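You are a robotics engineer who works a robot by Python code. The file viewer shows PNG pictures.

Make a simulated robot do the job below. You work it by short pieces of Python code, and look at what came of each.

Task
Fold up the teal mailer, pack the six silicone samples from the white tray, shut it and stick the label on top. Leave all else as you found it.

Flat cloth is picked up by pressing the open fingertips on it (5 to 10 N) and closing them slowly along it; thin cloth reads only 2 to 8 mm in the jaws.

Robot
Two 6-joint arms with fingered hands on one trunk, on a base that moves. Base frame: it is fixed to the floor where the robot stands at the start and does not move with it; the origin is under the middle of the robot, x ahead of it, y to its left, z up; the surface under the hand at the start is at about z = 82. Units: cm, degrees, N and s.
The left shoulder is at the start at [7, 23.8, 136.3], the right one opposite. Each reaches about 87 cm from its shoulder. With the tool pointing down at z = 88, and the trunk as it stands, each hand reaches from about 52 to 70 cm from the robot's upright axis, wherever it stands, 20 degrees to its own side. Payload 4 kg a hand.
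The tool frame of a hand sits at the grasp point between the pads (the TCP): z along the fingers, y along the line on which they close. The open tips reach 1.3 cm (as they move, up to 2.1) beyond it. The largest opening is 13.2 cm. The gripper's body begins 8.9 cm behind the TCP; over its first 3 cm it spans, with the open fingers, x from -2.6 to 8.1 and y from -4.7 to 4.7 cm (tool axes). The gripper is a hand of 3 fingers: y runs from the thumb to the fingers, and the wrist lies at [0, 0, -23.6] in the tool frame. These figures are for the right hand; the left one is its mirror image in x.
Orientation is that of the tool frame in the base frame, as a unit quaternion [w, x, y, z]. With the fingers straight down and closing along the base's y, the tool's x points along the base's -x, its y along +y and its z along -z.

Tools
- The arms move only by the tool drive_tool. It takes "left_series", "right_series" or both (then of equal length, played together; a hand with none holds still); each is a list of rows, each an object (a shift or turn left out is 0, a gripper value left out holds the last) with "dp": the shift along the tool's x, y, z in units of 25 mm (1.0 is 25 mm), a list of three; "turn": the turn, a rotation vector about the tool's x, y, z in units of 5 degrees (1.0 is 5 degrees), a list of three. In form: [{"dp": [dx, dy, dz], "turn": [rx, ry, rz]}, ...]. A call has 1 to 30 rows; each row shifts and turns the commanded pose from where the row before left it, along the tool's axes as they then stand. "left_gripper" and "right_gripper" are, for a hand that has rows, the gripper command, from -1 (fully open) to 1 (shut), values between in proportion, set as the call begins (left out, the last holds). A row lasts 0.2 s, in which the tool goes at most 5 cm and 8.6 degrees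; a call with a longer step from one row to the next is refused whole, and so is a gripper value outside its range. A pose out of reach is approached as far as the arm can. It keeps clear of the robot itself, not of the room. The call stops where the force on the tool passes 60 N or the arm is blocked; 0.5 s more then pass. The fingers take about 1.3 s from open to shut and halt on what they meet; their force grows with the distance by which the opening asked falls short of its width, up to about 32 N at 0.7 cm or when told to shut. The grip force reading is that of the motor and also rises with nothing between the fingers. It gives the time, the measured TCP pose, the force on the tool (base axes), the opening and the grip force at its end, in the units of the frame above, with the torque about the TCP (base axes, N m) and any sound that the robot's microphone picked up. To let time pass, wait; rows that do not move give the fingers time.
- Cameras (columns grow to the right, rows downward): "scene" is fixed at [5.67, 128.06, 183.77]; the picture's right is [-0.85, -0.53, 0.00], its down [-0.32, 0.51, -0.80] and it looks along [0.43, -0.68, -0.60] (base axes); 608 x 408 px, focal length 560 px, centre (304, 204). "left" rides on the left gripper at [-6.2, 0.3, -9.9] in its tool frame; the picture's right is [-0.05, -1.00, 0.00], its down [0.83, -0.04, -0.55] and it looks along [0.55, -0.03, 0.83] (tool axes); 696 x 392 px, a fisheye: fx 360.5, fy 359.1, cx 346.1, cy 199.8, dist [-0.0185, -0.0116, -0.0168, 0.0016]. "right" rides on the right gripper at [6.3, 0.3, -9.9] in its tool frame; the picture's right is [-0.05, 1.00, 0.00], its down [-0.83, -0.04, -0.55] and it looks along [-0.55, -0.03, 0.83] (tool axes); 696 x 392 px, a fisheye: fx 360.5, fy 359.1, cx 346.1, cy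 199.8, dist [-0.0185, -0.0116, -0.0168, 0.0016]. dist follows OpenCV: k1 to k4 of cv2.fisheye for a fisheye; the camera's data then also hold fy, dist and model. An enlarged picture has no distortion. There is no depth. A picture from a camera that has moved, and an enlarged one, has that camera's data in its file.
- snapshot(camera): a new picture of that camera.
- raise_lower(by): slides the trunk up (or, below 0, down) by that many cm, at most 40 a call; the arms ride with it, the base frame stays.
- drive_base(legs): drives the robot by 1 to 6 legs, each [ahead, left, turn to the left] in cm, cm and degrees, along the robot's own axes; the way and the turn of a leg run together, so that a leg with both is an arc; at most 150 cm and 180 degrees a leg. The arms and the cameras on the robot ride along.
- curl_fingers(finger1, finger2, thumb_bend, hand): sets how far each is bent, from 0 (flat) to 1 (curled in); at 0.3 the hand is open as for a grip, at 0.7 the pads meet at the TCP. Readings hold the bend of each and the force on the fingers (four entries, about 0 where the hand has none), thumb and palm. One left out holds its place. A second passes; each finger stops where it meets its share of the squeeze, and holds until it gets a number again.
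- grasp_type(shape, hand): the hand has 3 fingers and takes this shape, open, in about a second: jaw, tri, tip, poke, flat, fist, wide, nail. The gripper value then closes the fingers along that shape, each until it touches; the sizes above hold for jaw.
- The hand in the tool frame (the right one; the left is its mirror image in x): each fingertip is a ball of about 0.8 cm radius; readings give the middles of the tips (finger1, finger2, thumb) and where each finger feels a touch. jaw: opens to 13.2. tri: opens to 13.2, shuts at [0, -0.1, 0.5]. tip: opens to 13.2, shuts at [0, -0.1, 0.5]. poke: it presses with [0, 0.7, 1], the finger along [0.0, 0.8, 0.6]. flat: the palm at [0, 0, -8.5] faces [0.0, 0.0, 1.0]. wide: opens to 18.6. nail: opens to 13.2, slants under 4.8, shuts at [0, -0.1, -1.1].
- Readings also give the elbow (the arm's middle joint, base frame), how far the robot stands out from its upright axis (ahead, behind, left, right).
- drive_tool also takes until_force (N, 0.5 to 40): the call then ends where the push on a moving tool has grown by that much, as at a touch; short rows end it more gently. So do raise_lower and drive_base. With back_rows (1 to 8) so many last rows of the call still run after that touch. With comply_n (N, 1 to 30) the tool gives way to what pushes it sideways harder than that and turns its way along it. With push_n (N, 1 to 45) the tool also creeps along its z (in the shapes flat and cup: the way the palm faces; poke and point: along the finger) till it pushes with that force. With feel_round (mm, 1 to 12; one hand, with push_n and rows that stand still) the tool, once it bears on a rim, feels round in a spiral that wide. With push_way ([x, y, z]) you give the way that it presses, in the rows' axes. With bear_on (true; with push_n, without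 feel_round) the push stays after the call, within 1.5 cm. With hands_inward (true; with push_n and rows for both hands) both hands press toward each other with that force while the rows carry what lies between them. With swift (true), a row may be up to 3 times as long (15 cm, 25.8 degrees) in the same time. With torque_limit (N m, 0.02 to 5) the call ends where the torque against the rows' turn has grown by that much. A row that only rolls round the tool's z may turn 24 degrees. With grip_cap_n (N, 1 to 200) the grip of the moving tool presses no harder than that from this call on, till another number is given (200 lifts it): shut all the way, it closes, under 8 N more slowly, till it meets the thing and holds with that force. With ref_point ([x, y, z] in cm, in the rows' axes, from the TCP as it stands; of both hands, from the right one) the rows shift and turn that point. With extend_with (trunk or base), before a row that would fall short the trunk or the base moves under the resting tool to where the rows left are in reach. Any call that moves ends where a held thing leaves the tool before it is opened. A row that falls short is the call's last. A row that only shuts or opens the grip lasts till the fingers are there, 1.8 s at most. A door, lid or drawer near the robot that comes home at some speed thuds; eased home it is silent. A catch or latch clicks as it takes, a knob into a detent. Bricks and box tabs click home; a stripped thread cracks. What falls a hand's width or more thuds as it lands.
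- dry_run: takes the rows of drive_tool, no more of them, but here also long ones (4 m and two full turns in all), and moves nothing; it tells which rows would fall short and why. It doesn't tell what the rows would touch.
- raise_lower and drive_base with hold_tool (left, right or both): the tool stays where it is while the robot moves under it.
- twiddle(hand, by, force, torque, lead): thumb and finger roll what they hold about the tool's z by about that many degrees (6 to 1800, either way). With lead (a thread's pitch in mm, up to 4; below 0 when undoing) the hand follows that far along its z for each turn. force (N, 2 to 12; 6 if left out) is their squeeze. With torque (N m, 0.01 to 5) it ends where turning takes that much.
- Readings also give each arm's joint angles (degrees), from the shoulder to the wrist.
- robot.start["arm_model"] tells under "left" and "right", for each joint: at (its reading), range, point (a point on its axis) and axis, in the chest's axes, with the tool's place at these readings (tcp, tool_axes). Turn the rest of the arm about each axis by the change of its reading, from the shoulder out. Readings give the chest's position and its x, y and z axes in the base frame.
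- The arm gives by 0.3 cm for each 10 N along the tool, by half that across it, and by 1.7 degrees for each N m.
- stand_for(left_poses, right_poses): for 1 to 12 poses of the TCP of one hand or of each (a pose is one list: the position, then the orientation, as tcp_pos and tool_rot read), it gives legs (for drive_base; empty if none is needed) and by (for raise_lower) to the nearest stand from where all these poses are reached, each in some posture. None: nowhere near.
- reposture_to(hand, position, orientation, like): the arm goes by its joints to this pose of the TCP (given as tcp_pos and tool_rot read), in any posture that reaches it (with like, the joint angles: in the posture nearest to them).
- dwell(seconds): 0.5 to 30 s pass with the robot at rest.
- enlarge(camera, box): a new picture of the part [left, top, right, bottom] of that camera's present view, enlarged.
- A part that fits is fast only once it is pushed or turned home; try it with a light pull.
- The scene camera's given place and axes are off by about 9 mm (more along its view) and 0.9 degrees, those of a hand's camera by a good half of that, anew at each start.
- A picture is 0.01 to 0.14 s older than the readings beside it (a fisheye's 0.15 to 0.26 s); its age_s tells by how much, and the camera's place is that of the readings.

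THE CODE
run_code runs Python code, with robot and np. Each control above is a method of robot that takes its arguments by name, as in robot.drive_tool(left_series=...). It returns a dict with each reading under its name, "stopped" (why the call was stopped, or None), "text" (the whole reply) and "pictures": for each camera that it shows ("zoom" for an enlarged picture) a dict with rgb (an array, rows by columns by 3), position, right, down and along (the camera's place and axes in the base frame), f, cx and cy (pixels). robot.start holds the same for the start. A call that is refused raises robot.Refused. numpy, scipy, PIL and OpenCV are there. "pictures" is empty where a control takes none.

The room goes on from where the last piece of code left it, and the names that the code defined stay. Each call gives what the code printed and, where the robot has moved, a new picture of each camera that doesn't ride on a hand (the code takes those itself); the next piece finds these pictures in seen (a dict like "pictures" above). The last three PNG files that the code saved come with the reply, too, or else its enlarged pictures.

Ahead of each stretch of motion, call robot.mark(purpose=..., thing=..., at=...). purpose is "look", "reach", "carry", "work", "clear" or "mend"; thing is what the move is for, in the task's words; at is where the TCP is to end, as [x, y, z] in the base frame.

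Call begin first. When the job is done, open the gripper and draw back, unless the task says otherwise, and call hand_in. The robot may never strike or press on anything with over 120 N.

Request:
begin()

```text
The code runs in /workdir/runs/start0.
time: 0.0
left_tcp_pos: [49.08, 35.51, 95.6]
left_tool_rot: [0.0, 0.0, 1.0, -0.001]
left_wrist_force: [0.1, 1.3, -0.4]
left_torque: [0.0, 0.0, -0.04]
left_gripper_width: 13.17
left_grasp_force: 0.1
left_shape: jaw
left_bend: [0.3, 0.3, 0.3]
left_finger forces: [0.0, 0.1, 0.0, 0.0, 0.0, 0.0]
left_fingertips: [[-1.14, 7.38, 0.46], [1.17, 7.38, 0.53], [0.03, -7.4, 0.41]]
left_joint angles: [17.8, 22.0, 0.0, 97.2, 23.1, -114.4, 92.9]
left_elbow: [18.82, 35.71, 108.91]
right_tcp_pos: [61.88, -5.71, 101.23]
right_tool_rot: [0.0, 0.001, 1.0, -0.001]
right_wrist_force: [1.1, -0.3, 0.2]
right_torque: [0.02, 0.01, 0.0]
right_gripper_width: 13.19
right_grasp_force: 0.1
right_shape: jaw
right_bend: [0.3, 0.3, 0.3]
right_finger forces: [0.0, 0.0, 0.1, 0.0, 0.1, 0.0]
right_fingertips: [[1.16, 7.39, 0.46], [-1.23, 7.35, 0.5], [0.04, -7.52, 0.42]]
right_joint angles: [47.8, -20.6, 0.0, 58.5, -14.5, -107.5, -78.8]
right_elbow: [31.5, -12.41, 118.33]
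trunk travel left (down, up): [-80.8, 13.2]
robot x, y, heading: [0.1, 0.38, 0.1]
stands out: [66.2, 23.5, 43.8, 30.7]
chest position: [0.33, 0.02, 136.18]
chest axes: [[1.0, 0.0, -0.003], [0.0, 1.0, -0.001], [0.003, 0.001, 1.0]]
at 0 s; pictures: scene
```

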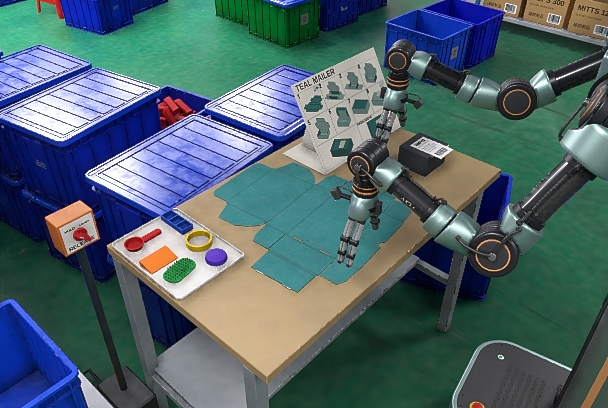

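```python
from PIL import Image
import json
print(robot.start.keys())
print({k:(v if k!='rgb' else v.shape) for k,v in robot.start['pictures']['scene'].items()})
print(json.dumps(robot.start['arm_model'],default=str))
def save(p,name,scale=1):
    im=Image.fromarray(p['rgb'])
    if scale!=1: im=im.resize((int(im.width*scale),int(im.height*scale)),Image.LANCZOS)
    im.save(name)
z=robot.enlarge(camera='scene',box=[280,40,400,180]); print(z['text'])
zc=z['pictures']['zoom']; save(zc,'card.png'); print(zc['rgb'].shape)
L=robot.snapshot(camera='left'); R=robot.snapshot(camera='right')
L0=L['pictures']['left'];R0=R['pictures']['right']
save(L0,'L0.png',2);save(R0,'R0.png',2)
print({k:v for k,v in L0.items() if k!='rgb'})
```

```text
dict_keys(['stopped', 'text', 'time', 'left_tcp_pos', 'left_tool_rot', 'left_wrist_force', 'left_torque', 'left_gripper_width', 'left_grasp_force', 'left_shape', 'left_bend', 'left_finger forces', 'left_fingertips', 'left_joint angles', 'left_elbow', 'right_tcp_pos', 'right_tool_rot', 'right_wrist_force', 'right_torque', 'right_gripper_width', 'right_grasp_force', 'right_shape', 'right_bend', 'right_finger forces', 'right_fingertips', 'right_joint angles', 'right_elbow', 'trunk travel left (down, up)', 'robot x, y, heading', 'stands out', 'chest position', 'chest axes', 'pictures', 'arm_model'])
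{'position': array([  5.67, 128.06, 183.77]), 'right': array([-0.8453, -0.5343,  0.    ]), 'down': array([-0.3214,  0.5084, -0.7989]), 'along': array([ 0.4269, -0.6753, -0.6015]), 'f': 560.5, 'cx': 304.0, 'cy': 204.0, 'age_s': 0.051, 'rgb': (408, 608, 3)}
{"left": {"at": [17.82, 21.99, 0.0, 97.2, 23.05, -114.36, 92.94], "range": [[-66.0, 170.0], [-23.0, 147.0], [0.0, 0.0], [2.0, 144.0], [-164.0, 164.0], [-115.0, 115.0], [-172.0, 172.0]], "point": [[6.59, 16.65, 0.08], [6.59, 23.63, 0.09], [9.35, 27.24, -8.39], [18.62, 35.66, -27.25], [28.99, 36.29, -25.54], [48.46, 35.28, -16.6], [48.49, 35.28, -22.1]], "axis": [[0.0, -1.0, -0.001], [0.9511, -0.0003, 0.3088], [0.0, 0.0, 0.0], [0.1156, -0.9269, -0.3571], [-0.9077, 0.0473, -0.4168], [-0.0515, -0.9987, -0.0013], [-0.0049, -0.001, 1.0]], "slides": [false, false, false, false, false, false, false], "tcp": [48.58, 35.3, -40.23], "tool_axes": [[-1.0, 0.0002, -0.0049], [0.0002, 1.0, 0.001], [0.0049, 0.001, -1.0]]}, "right": {"at": [47.83, -20.61, 0.0, 58.47, -14.45, -107.5, -78.75], "range": [[-66.0, 170.0], [-23.0, 147.0], [0.0, 0.0], [2.0, 144.0], [-164.0, 164.0], [-115.0, 115.0], [-172.0, 172.0]], "point": [[6.59, -16.93, 0.05], [6.59, -23.91, 0.04], [13.28, -20.52, -5.98], [30.89, -12.61, -17.8], [41.05, -9.85, -17.47], [61.09, -5.91, -10.91], [61.12, -5.91, -16.41]], "axis": [[0.0, -1.0, -0.001], [-0.6691, 0.0008, -0.7431], [0.0, 0.0, 0.0], [0.2615, -0.9358, -0.2365], [0.9341, 0.1837, 0.3061], [0.1926, -0.9813, 0.0012], [0.0057, -0.0001, -1.0]], "slides": [false, false, false, false, false, false, false], "tcp": [61.22, -5.91, -34.54], "tool_axes": [[-1.0, 0.0024, -0.0057], [0.0024, 1.0, -0.0001], [0.0057, -0.0001, -1.0]]}}
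2.91 times; it has an f, cx and cy of its own
(408, 608, 3)
{'position': array([ 55.46,  35.71, 105.56]), 'right': array([ 5.310e-02, -9.986e-01, -3.000e-04]), 'down': array([-0.83  , -0.0443,  0.556 ]), 'along': array([-0.5552, -0.0293, -0.8312]), 'f': 360.5, 'cx': 346.1, 'cy': 199.8, 'fy': 359.1, 'dist': array([-0.0185, -0.0116, -0.0168,  0.0016]), 'model': 'fisheye', 'age_s': 0.216}
at 0 s; pictures: card.png, L0.png, R0.png
```

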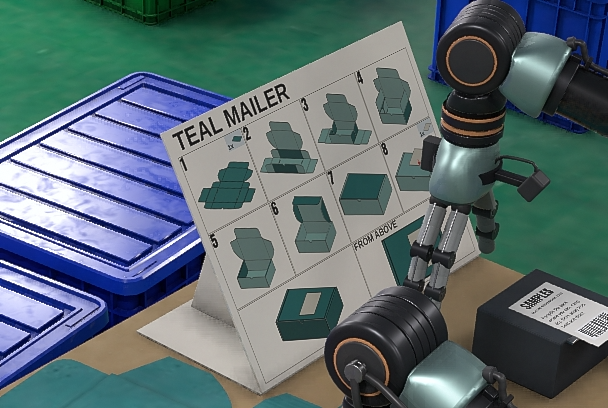

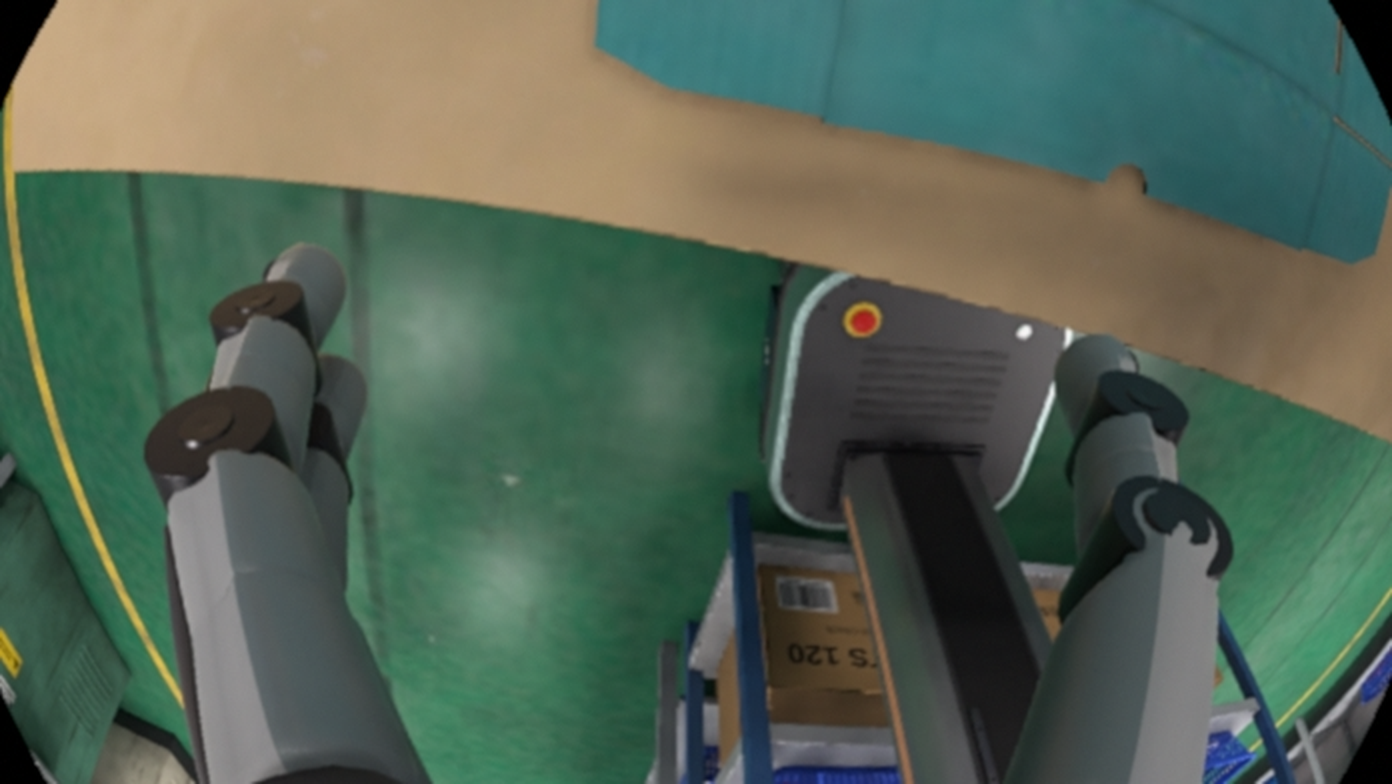

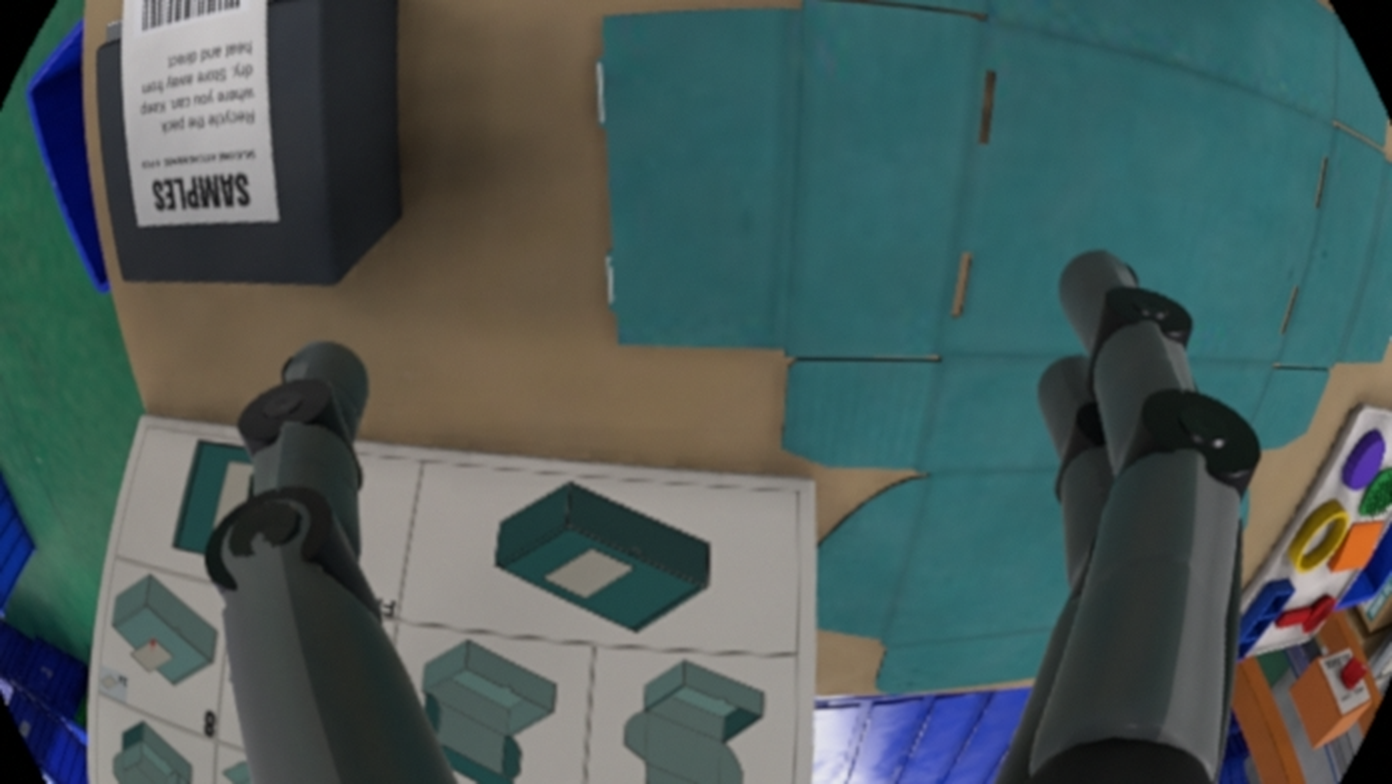

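```python
def zoom(cam,box,name,scale=2):
    z=robot.enlarge(camera=cam,box=box); p=z['pictures']['zoom']; save(p,name,scale); return p
zA=zoom('scene',[295,55,385,125],'a.png')
zB=zoom('scene',[305,95,400,165],'b.png')
zC=zoom('scene',[200,155,420,302],'c.png')
```

```text
at 0 s; pictures: a.png, b.png, c.png
```

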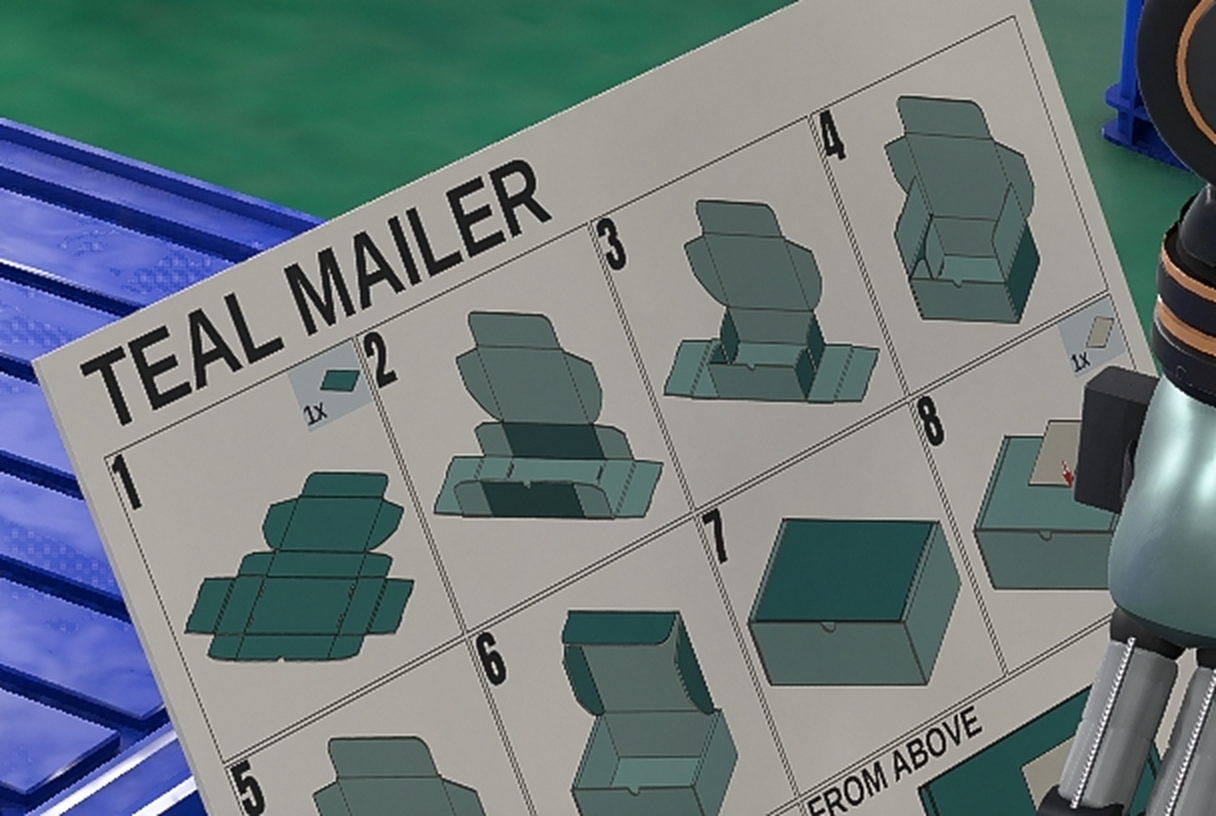

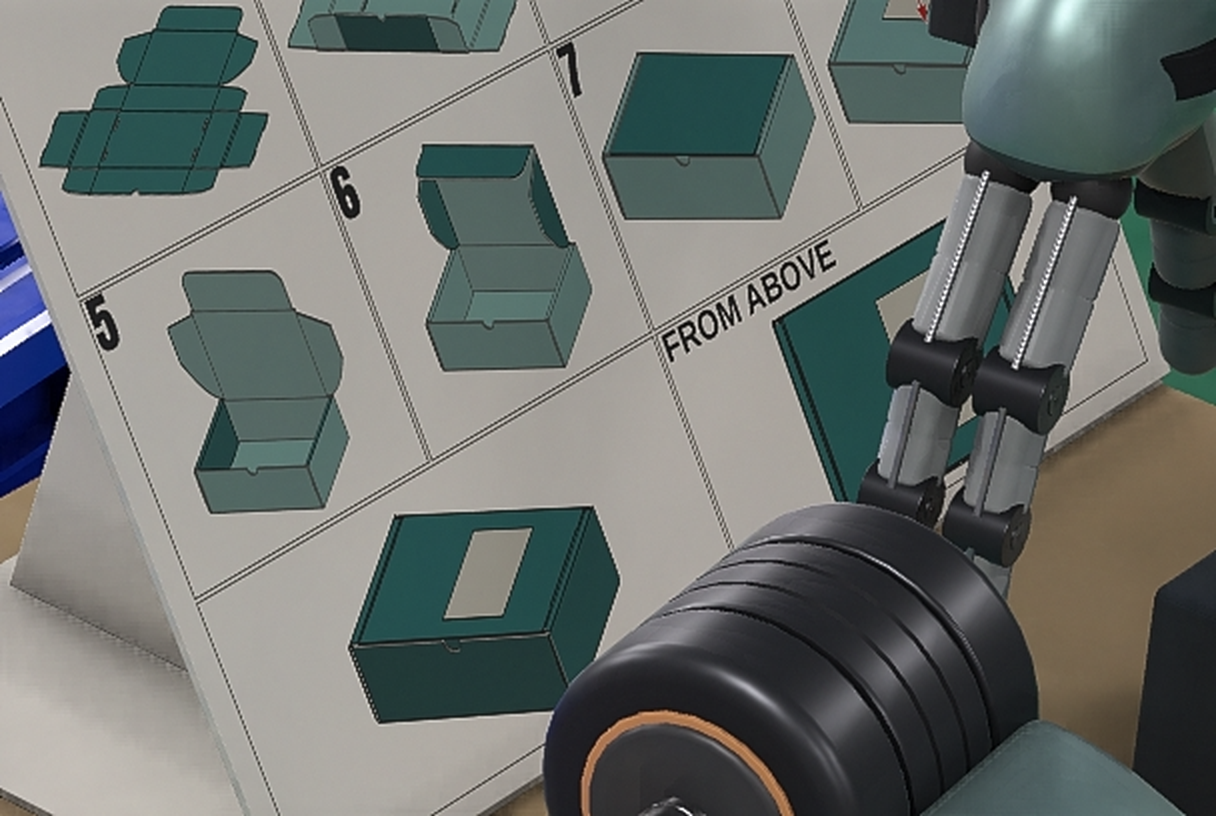

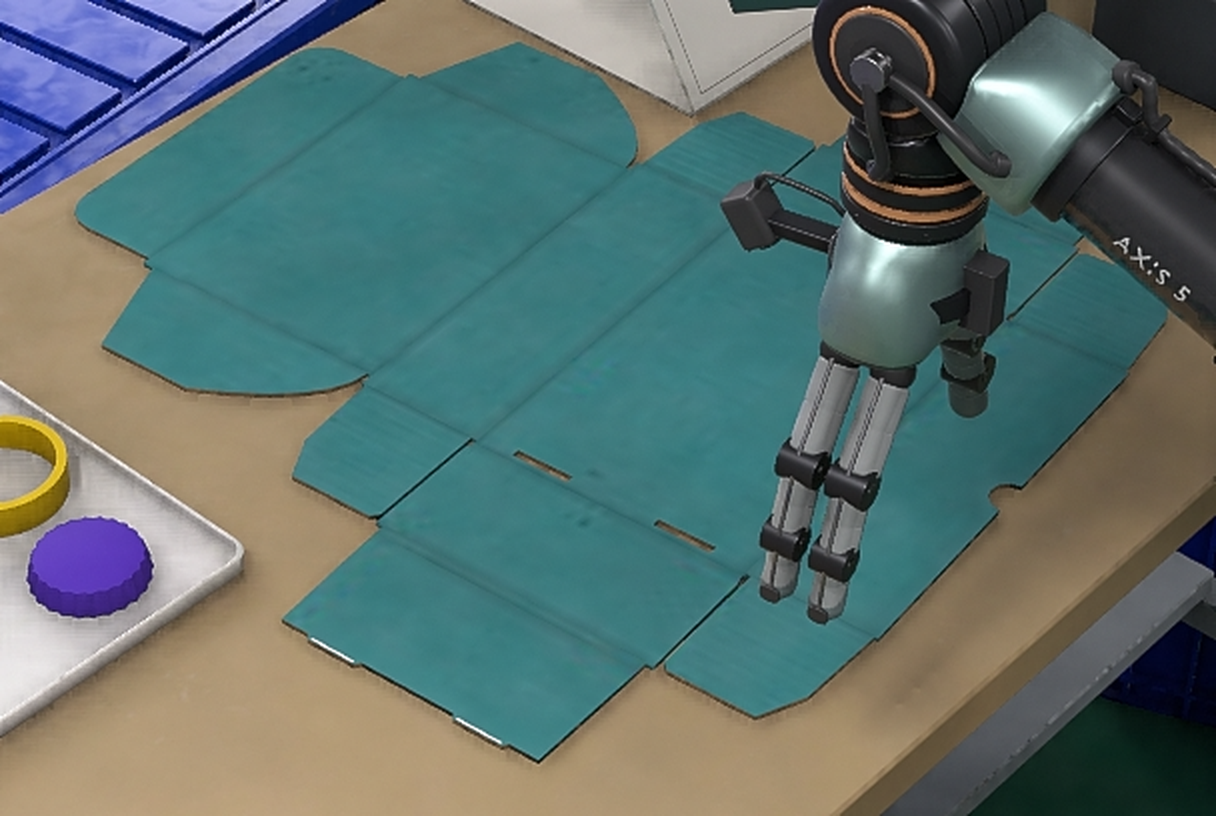

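```python
import cv2
from scipy.spatial.transform import Rotation as Rot
from PIL import ImageDraw
def proj(p,P):
    P=np.asarray(P,float); d=P-p['position']
    x=d@p['right']; y=d@p['down']; z=d@p['along']
    if p.get('model')=='fisheye':
        r=np.hypot(x,y); th=np.arctan2(r,z); k=p['dist']
        thd=th*(1+k[0]*th**2+k[1]*th**4+k[2]*th**6+k[3]*th**8)
        s=thd/np.maximum(r,1e-9)
        u=p['cx']+p['f']*x*s; v=p['cy']+p['fy']*y*s
        bad=th>1.25
        u=np.where(bad,-1e4,u)
        return np.stack([u,v],-1)
    u=p['cx']+p['f']*x/z; v=p['cy']+p.get('fy',p['f'])*y/z
    u=np.where(z<=0,-1e4,u)
    return np.stack([u,v],-1)
def ray(p,u,v):
    a=(u-p['cx'])/p['f']; b=(v-p['cy'])/p.get('fy',p['f'])
    if p.get('model')=='fisheye':
        thd=np.hypot(a,b); th=thd; k=p['dist']
        for i in range(20):
            f=th*(1+k[0]*th**2+k[1]*th**4+k[2]*th**6+k[3]*th**8)-thd
            df=1+3*k[0]*th**2+5*k[1]*th**4+7*k[2]*th**6+9*k[3]*th**8
            th-=f/df
        s=np.sin(th)/max(thd,1e-9)
        d=a*s*p['right']+b*s*p['down']+np.cos(th)*p['along']
    else: d=a*p['right']+b*p['down']+p['along']
    return d/np.linalg.norm(d)
def hit(p,u,v,z):
    d=ray(p,u,v); return p['position']+d*(z-p['position'][2])/d[2]
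def tri(obs):
    A=np.zeros((3,3));b=np.zeros(3)
    for p,u,v in obs:
        d=ray(p,u,v); M=np.eye(3)-np.outer(d,d); A+=M; b+=M@p['position']
    X=np.linalg.solve(A,b)
    res=[np.linalg.norm(np.cross(X-p['position'],ray(p,u,v))) for p,u,v in obs]
    return X,res
def topview(ps,name,xr,yr,z=82,s=14,grid=5):
    if isinstance(ps,dict): ps=[ps]
    xs=np.arange(xr[1],xr[0],-1/s); ys=np.arange(yr[1],yr[0],-1/s)
    Y,X=np.meshgrid(ys,xs); P=np.stack([X,Y,np.full_like(X,z)],-1)
    out=np.zeros(X.shape+(3,),np.uint8)
    for p in ps:
        uv=proj(p,P).astype(np.float32)
        im=cv2.remap(p['rgb'],uv[...,0]-0.5,uv[...,1]-0.5,cv2.INTER_CUBIC)
        h,w=p['rgb'].shape[:2]
        m=(uv[...,0]>1)&(uv[...,0]<w-1)&(uv[...,1]>1)&(uv[...,1]<h-1)
        out[m]=im[m]
    im=Image.fromarray(out); d=ImageDraw.Draw(im,'RGBA')
    if grid:
        for x in np.arange(np.ceil(xr[0]/grid)*grid,xr[1],grid):
            r=(xr[1]-x)*s; d.line([0,r,im.width,r],fill=(255,255,255,60)); d.text((2,r),f'{x:g}',fill=(255,255,0,255))
        for y in np.arange(np.ceil(yr[0]/grid)*grid,yr[1],grid):
            c=(yr[1]-y)*s; d.line([c,0,c,im.height],fill=(255,255,255,60)); d.text((c+2,2),f'{y:g}',fill=(255,255,0,255))
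    im.save(name); return out
S0=robot.start['pictures']['scene']
zT=zoom('scene',[105,200,250,302],'t.png')
zD=zoom('scene',[385,120,470,185],'d.png')
topview([S0,zC,zT,zD],'top.png',(30,110),(-30,85),s=12)
topview([R0],'topR.png',(30,110),(-30,60),s=12)
```

```text
at 0 s; pictures: d.png, top.png, topR.png
```

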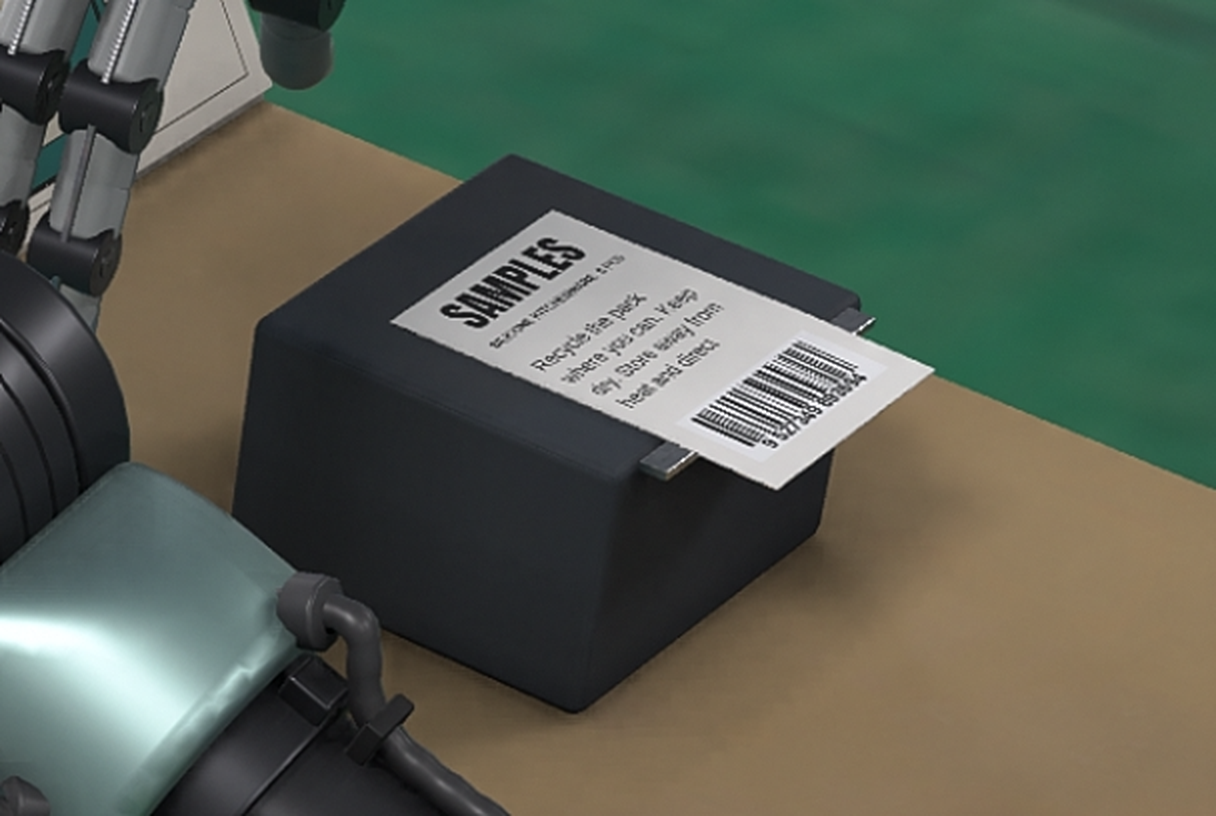

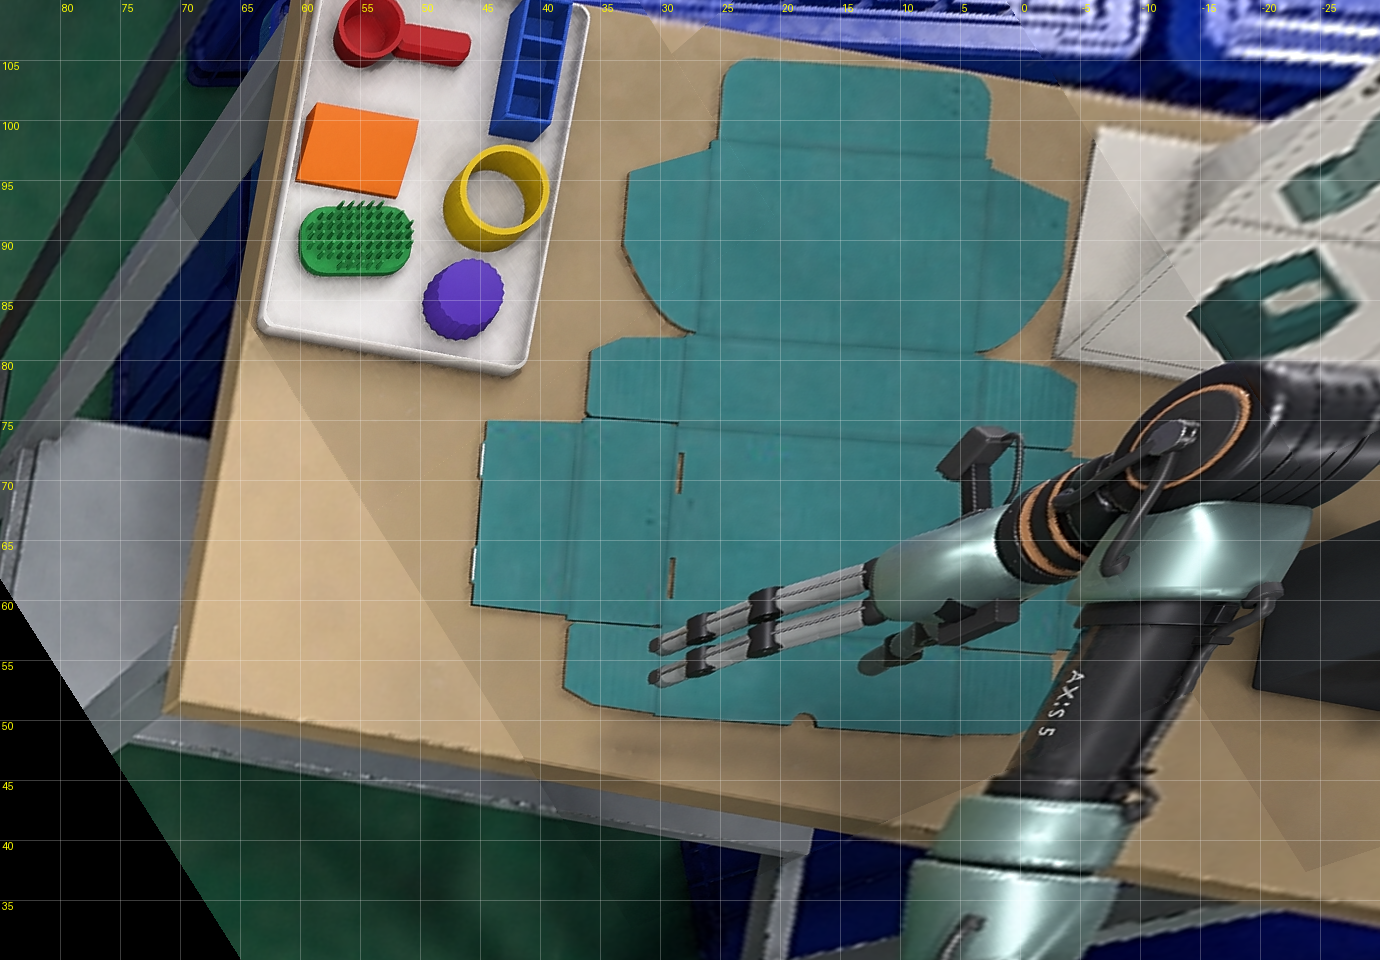

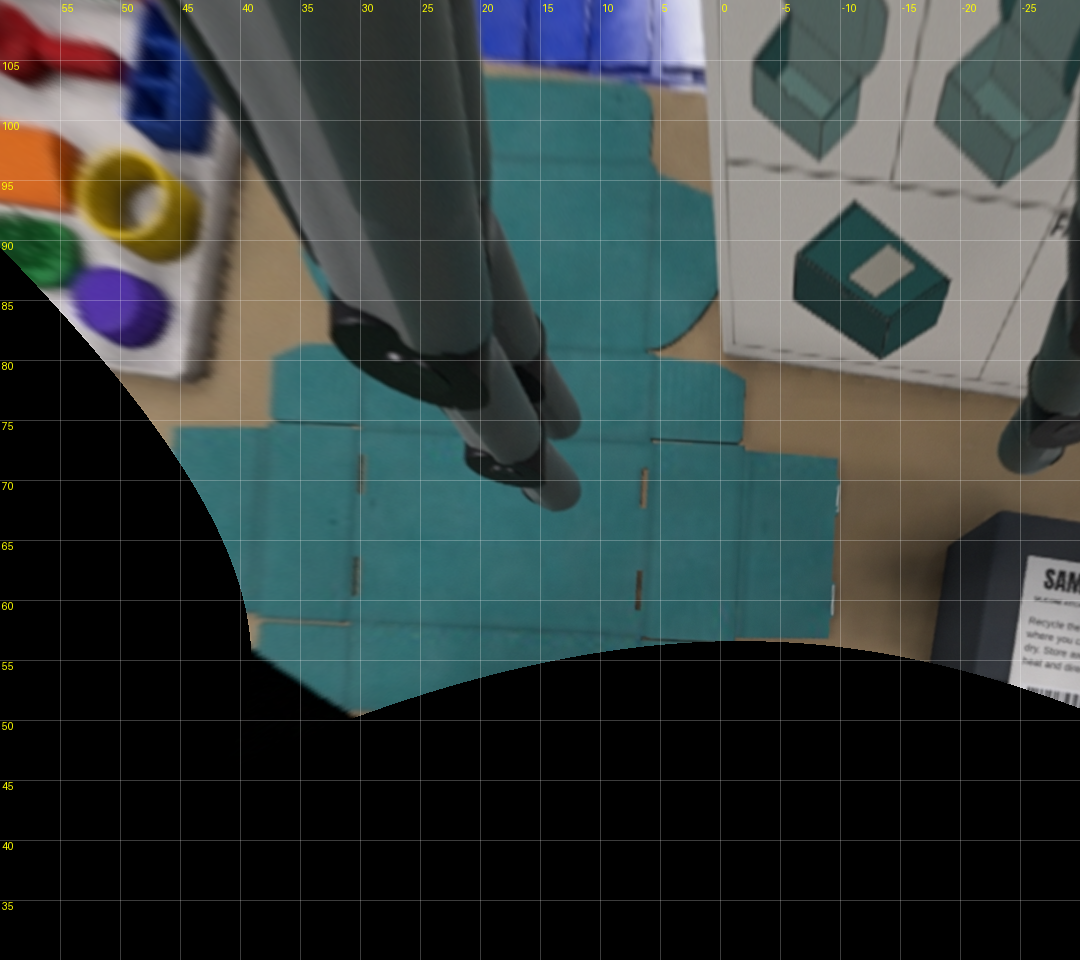

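View /workdir/runs/start0/t.png

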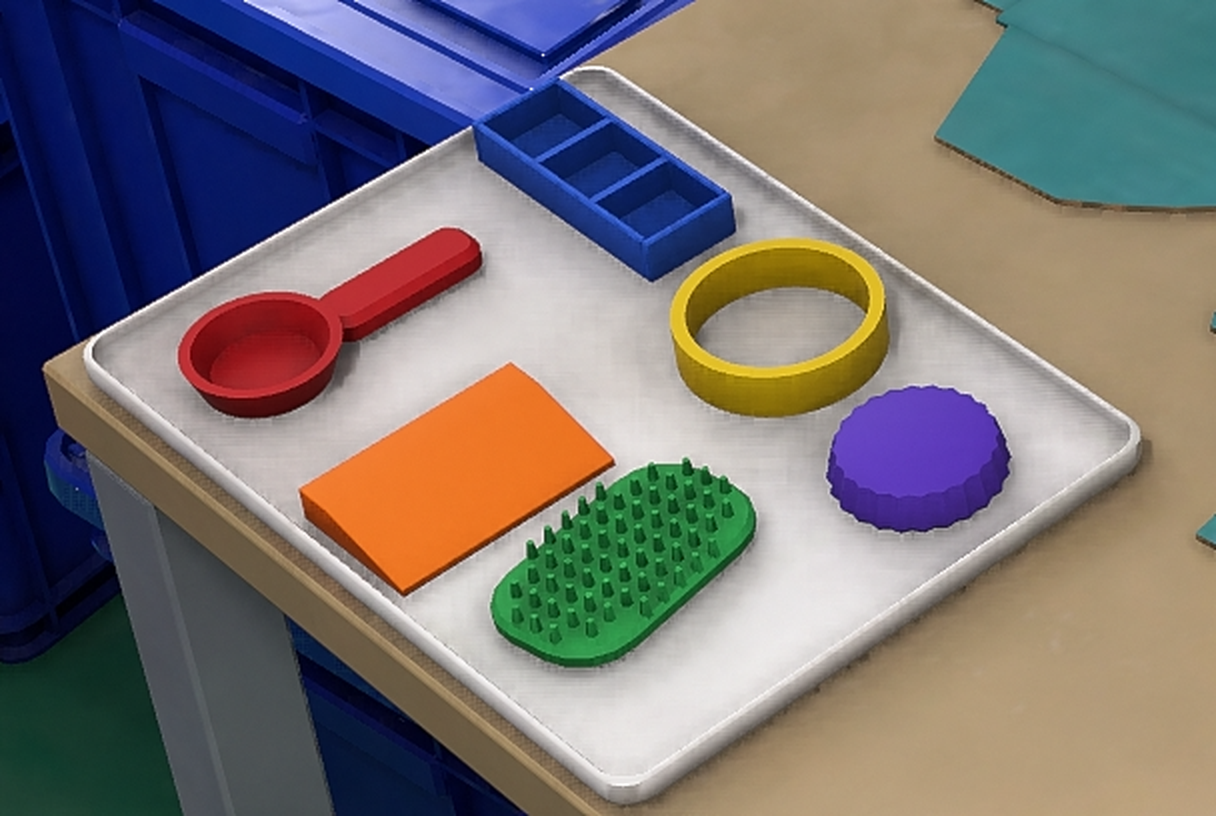

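```python
zR1=zoom('right',[280,0,520,190],'a.png')
zR2=zoom('right',[470,0,696,200],'b.png')
zR3=zoom('right',[40,200,420,392],'c.png')
print({k:v for k,v in zR1.items() if k!='rgb'}, zR1['rgb'].shape)
```

```text
{'position': array([ 55.59,  -5.35, 111.21]), 'right': array([ 0.0551,  0.9985, -0.0029]), 'down': array([ 0.8301, -0.0442,  0.5559]), 'along': array([ 0.5549, -0.0331, -0.8312]), 'f': 849.9, 'cx': 178.4, 'cy': 658.1, 'age_s': 0.226} (696, 696, 3)
at 0 s; pictures: a.png, b.png, c.png
```

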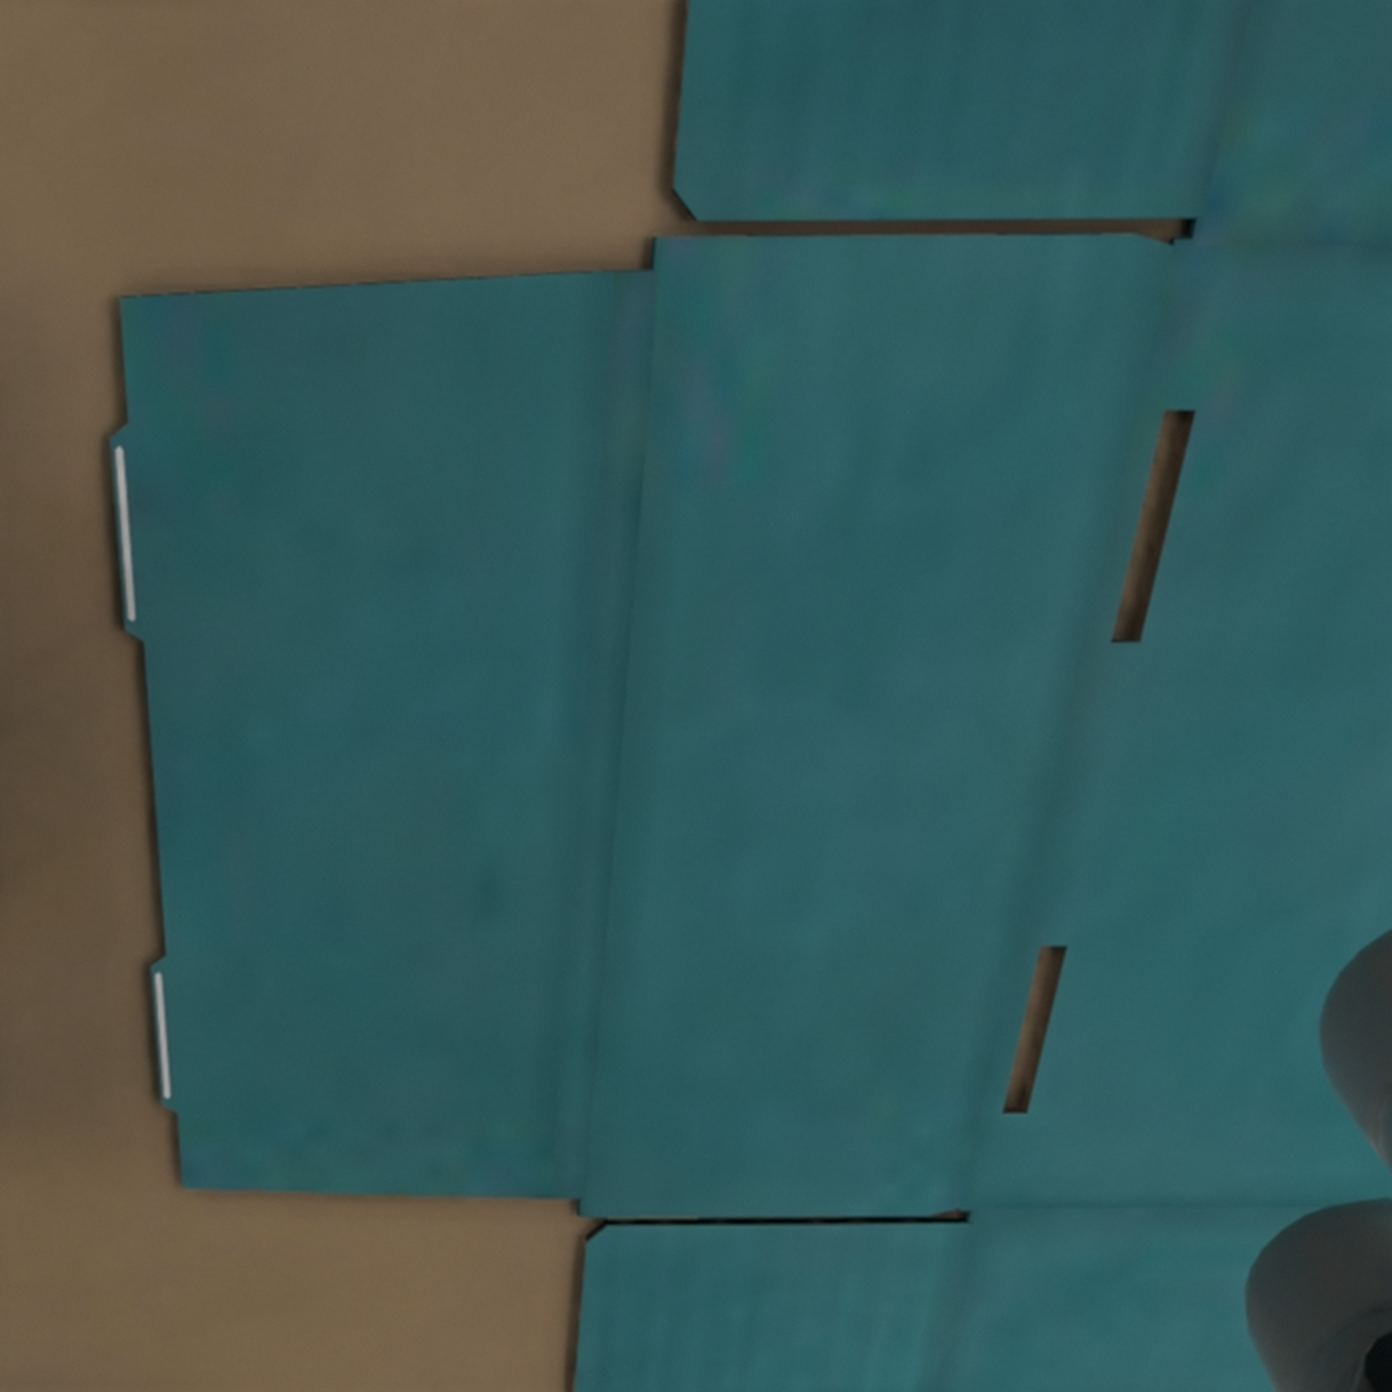

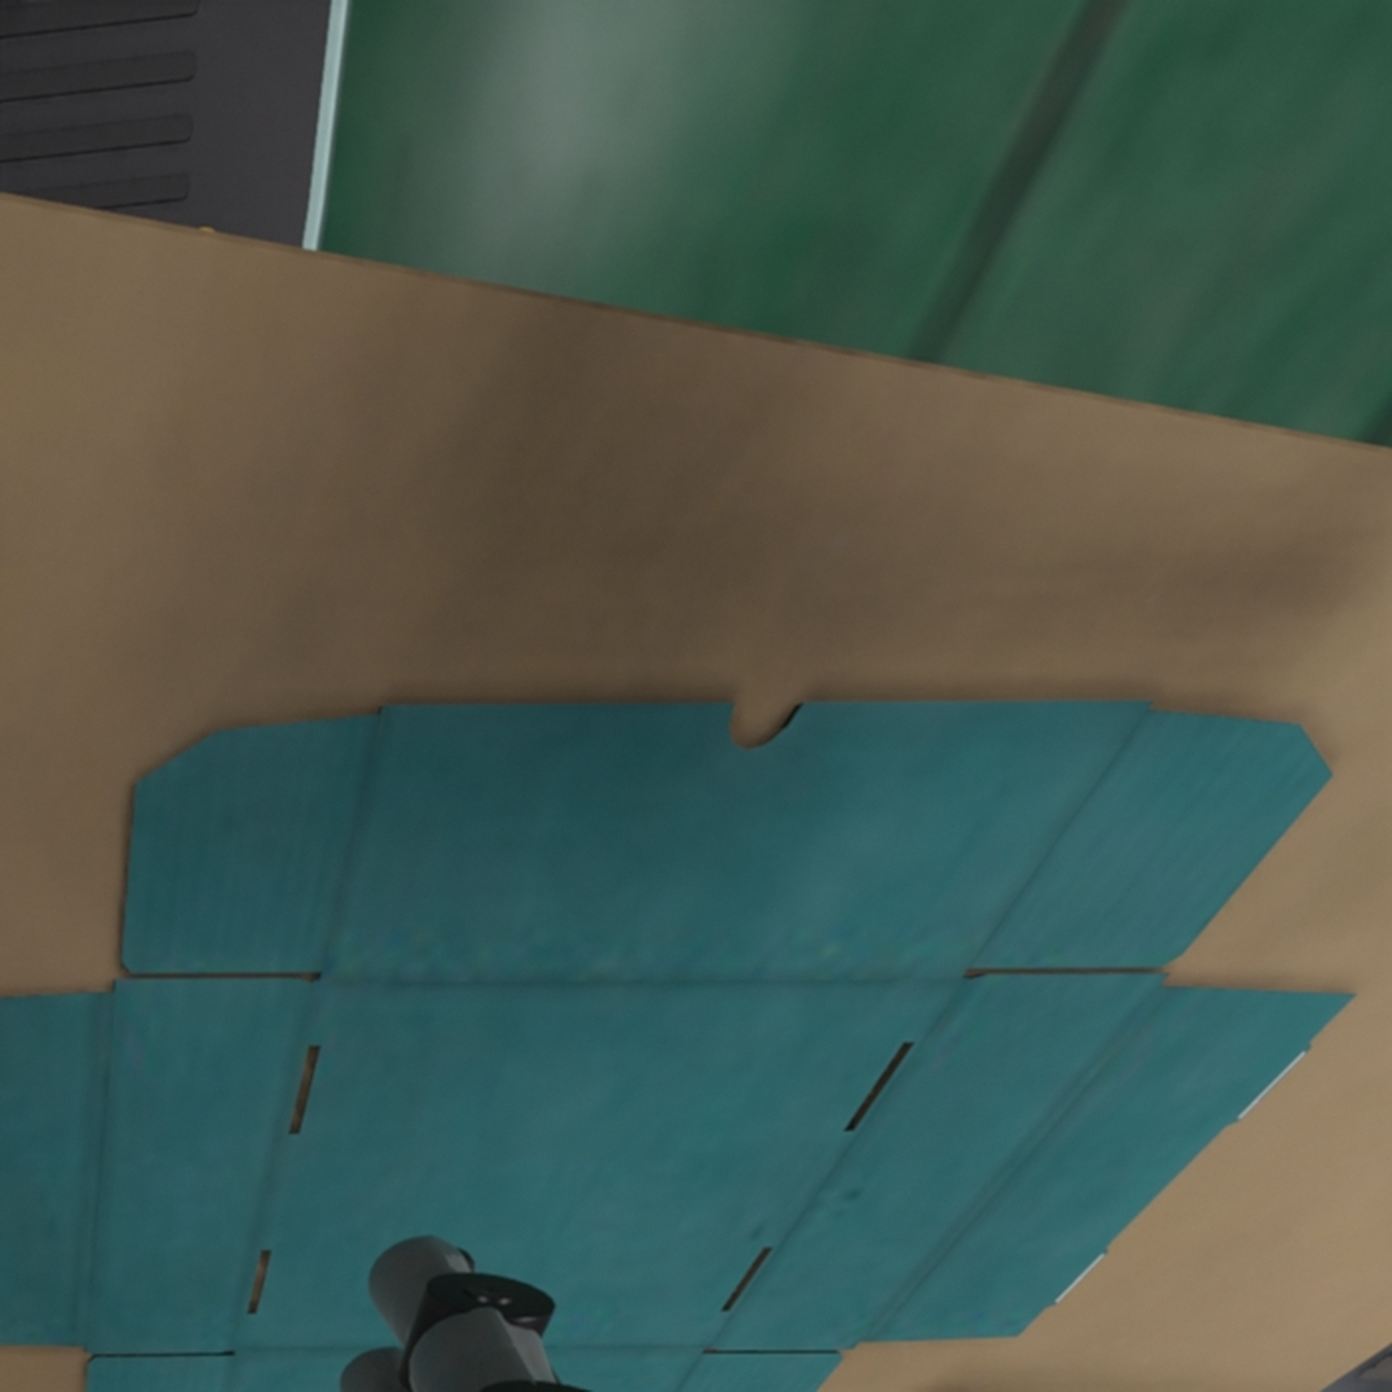

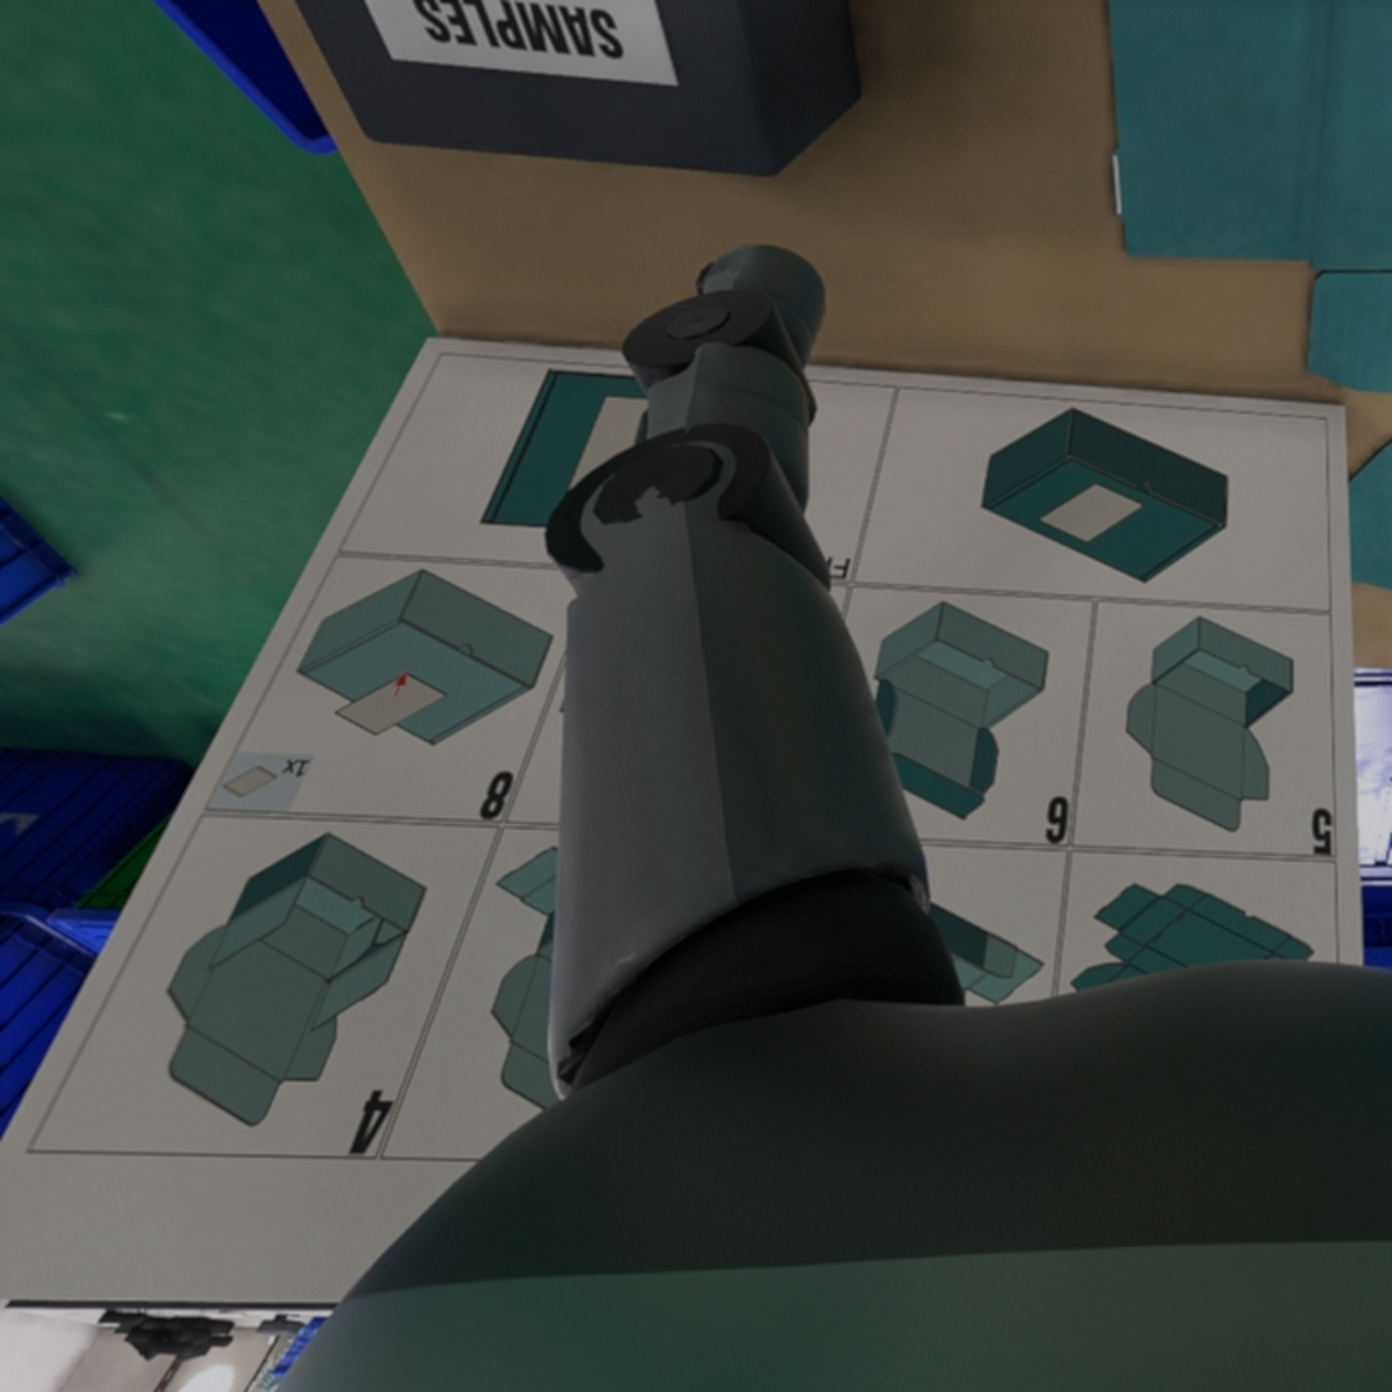

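```python
zL1=zoom('left',[280,0,696,160],'c.png')
topview([R0,zR2,zR1],'topR.png',(45,106),(-13,50),s=21,grid=5)
topview([L0,zL1],'topL.png',(40,90),(-13,55),s=20,grid=5)
```

```text
at 0 s; pictures: c.png, topR.png, topL.png
```

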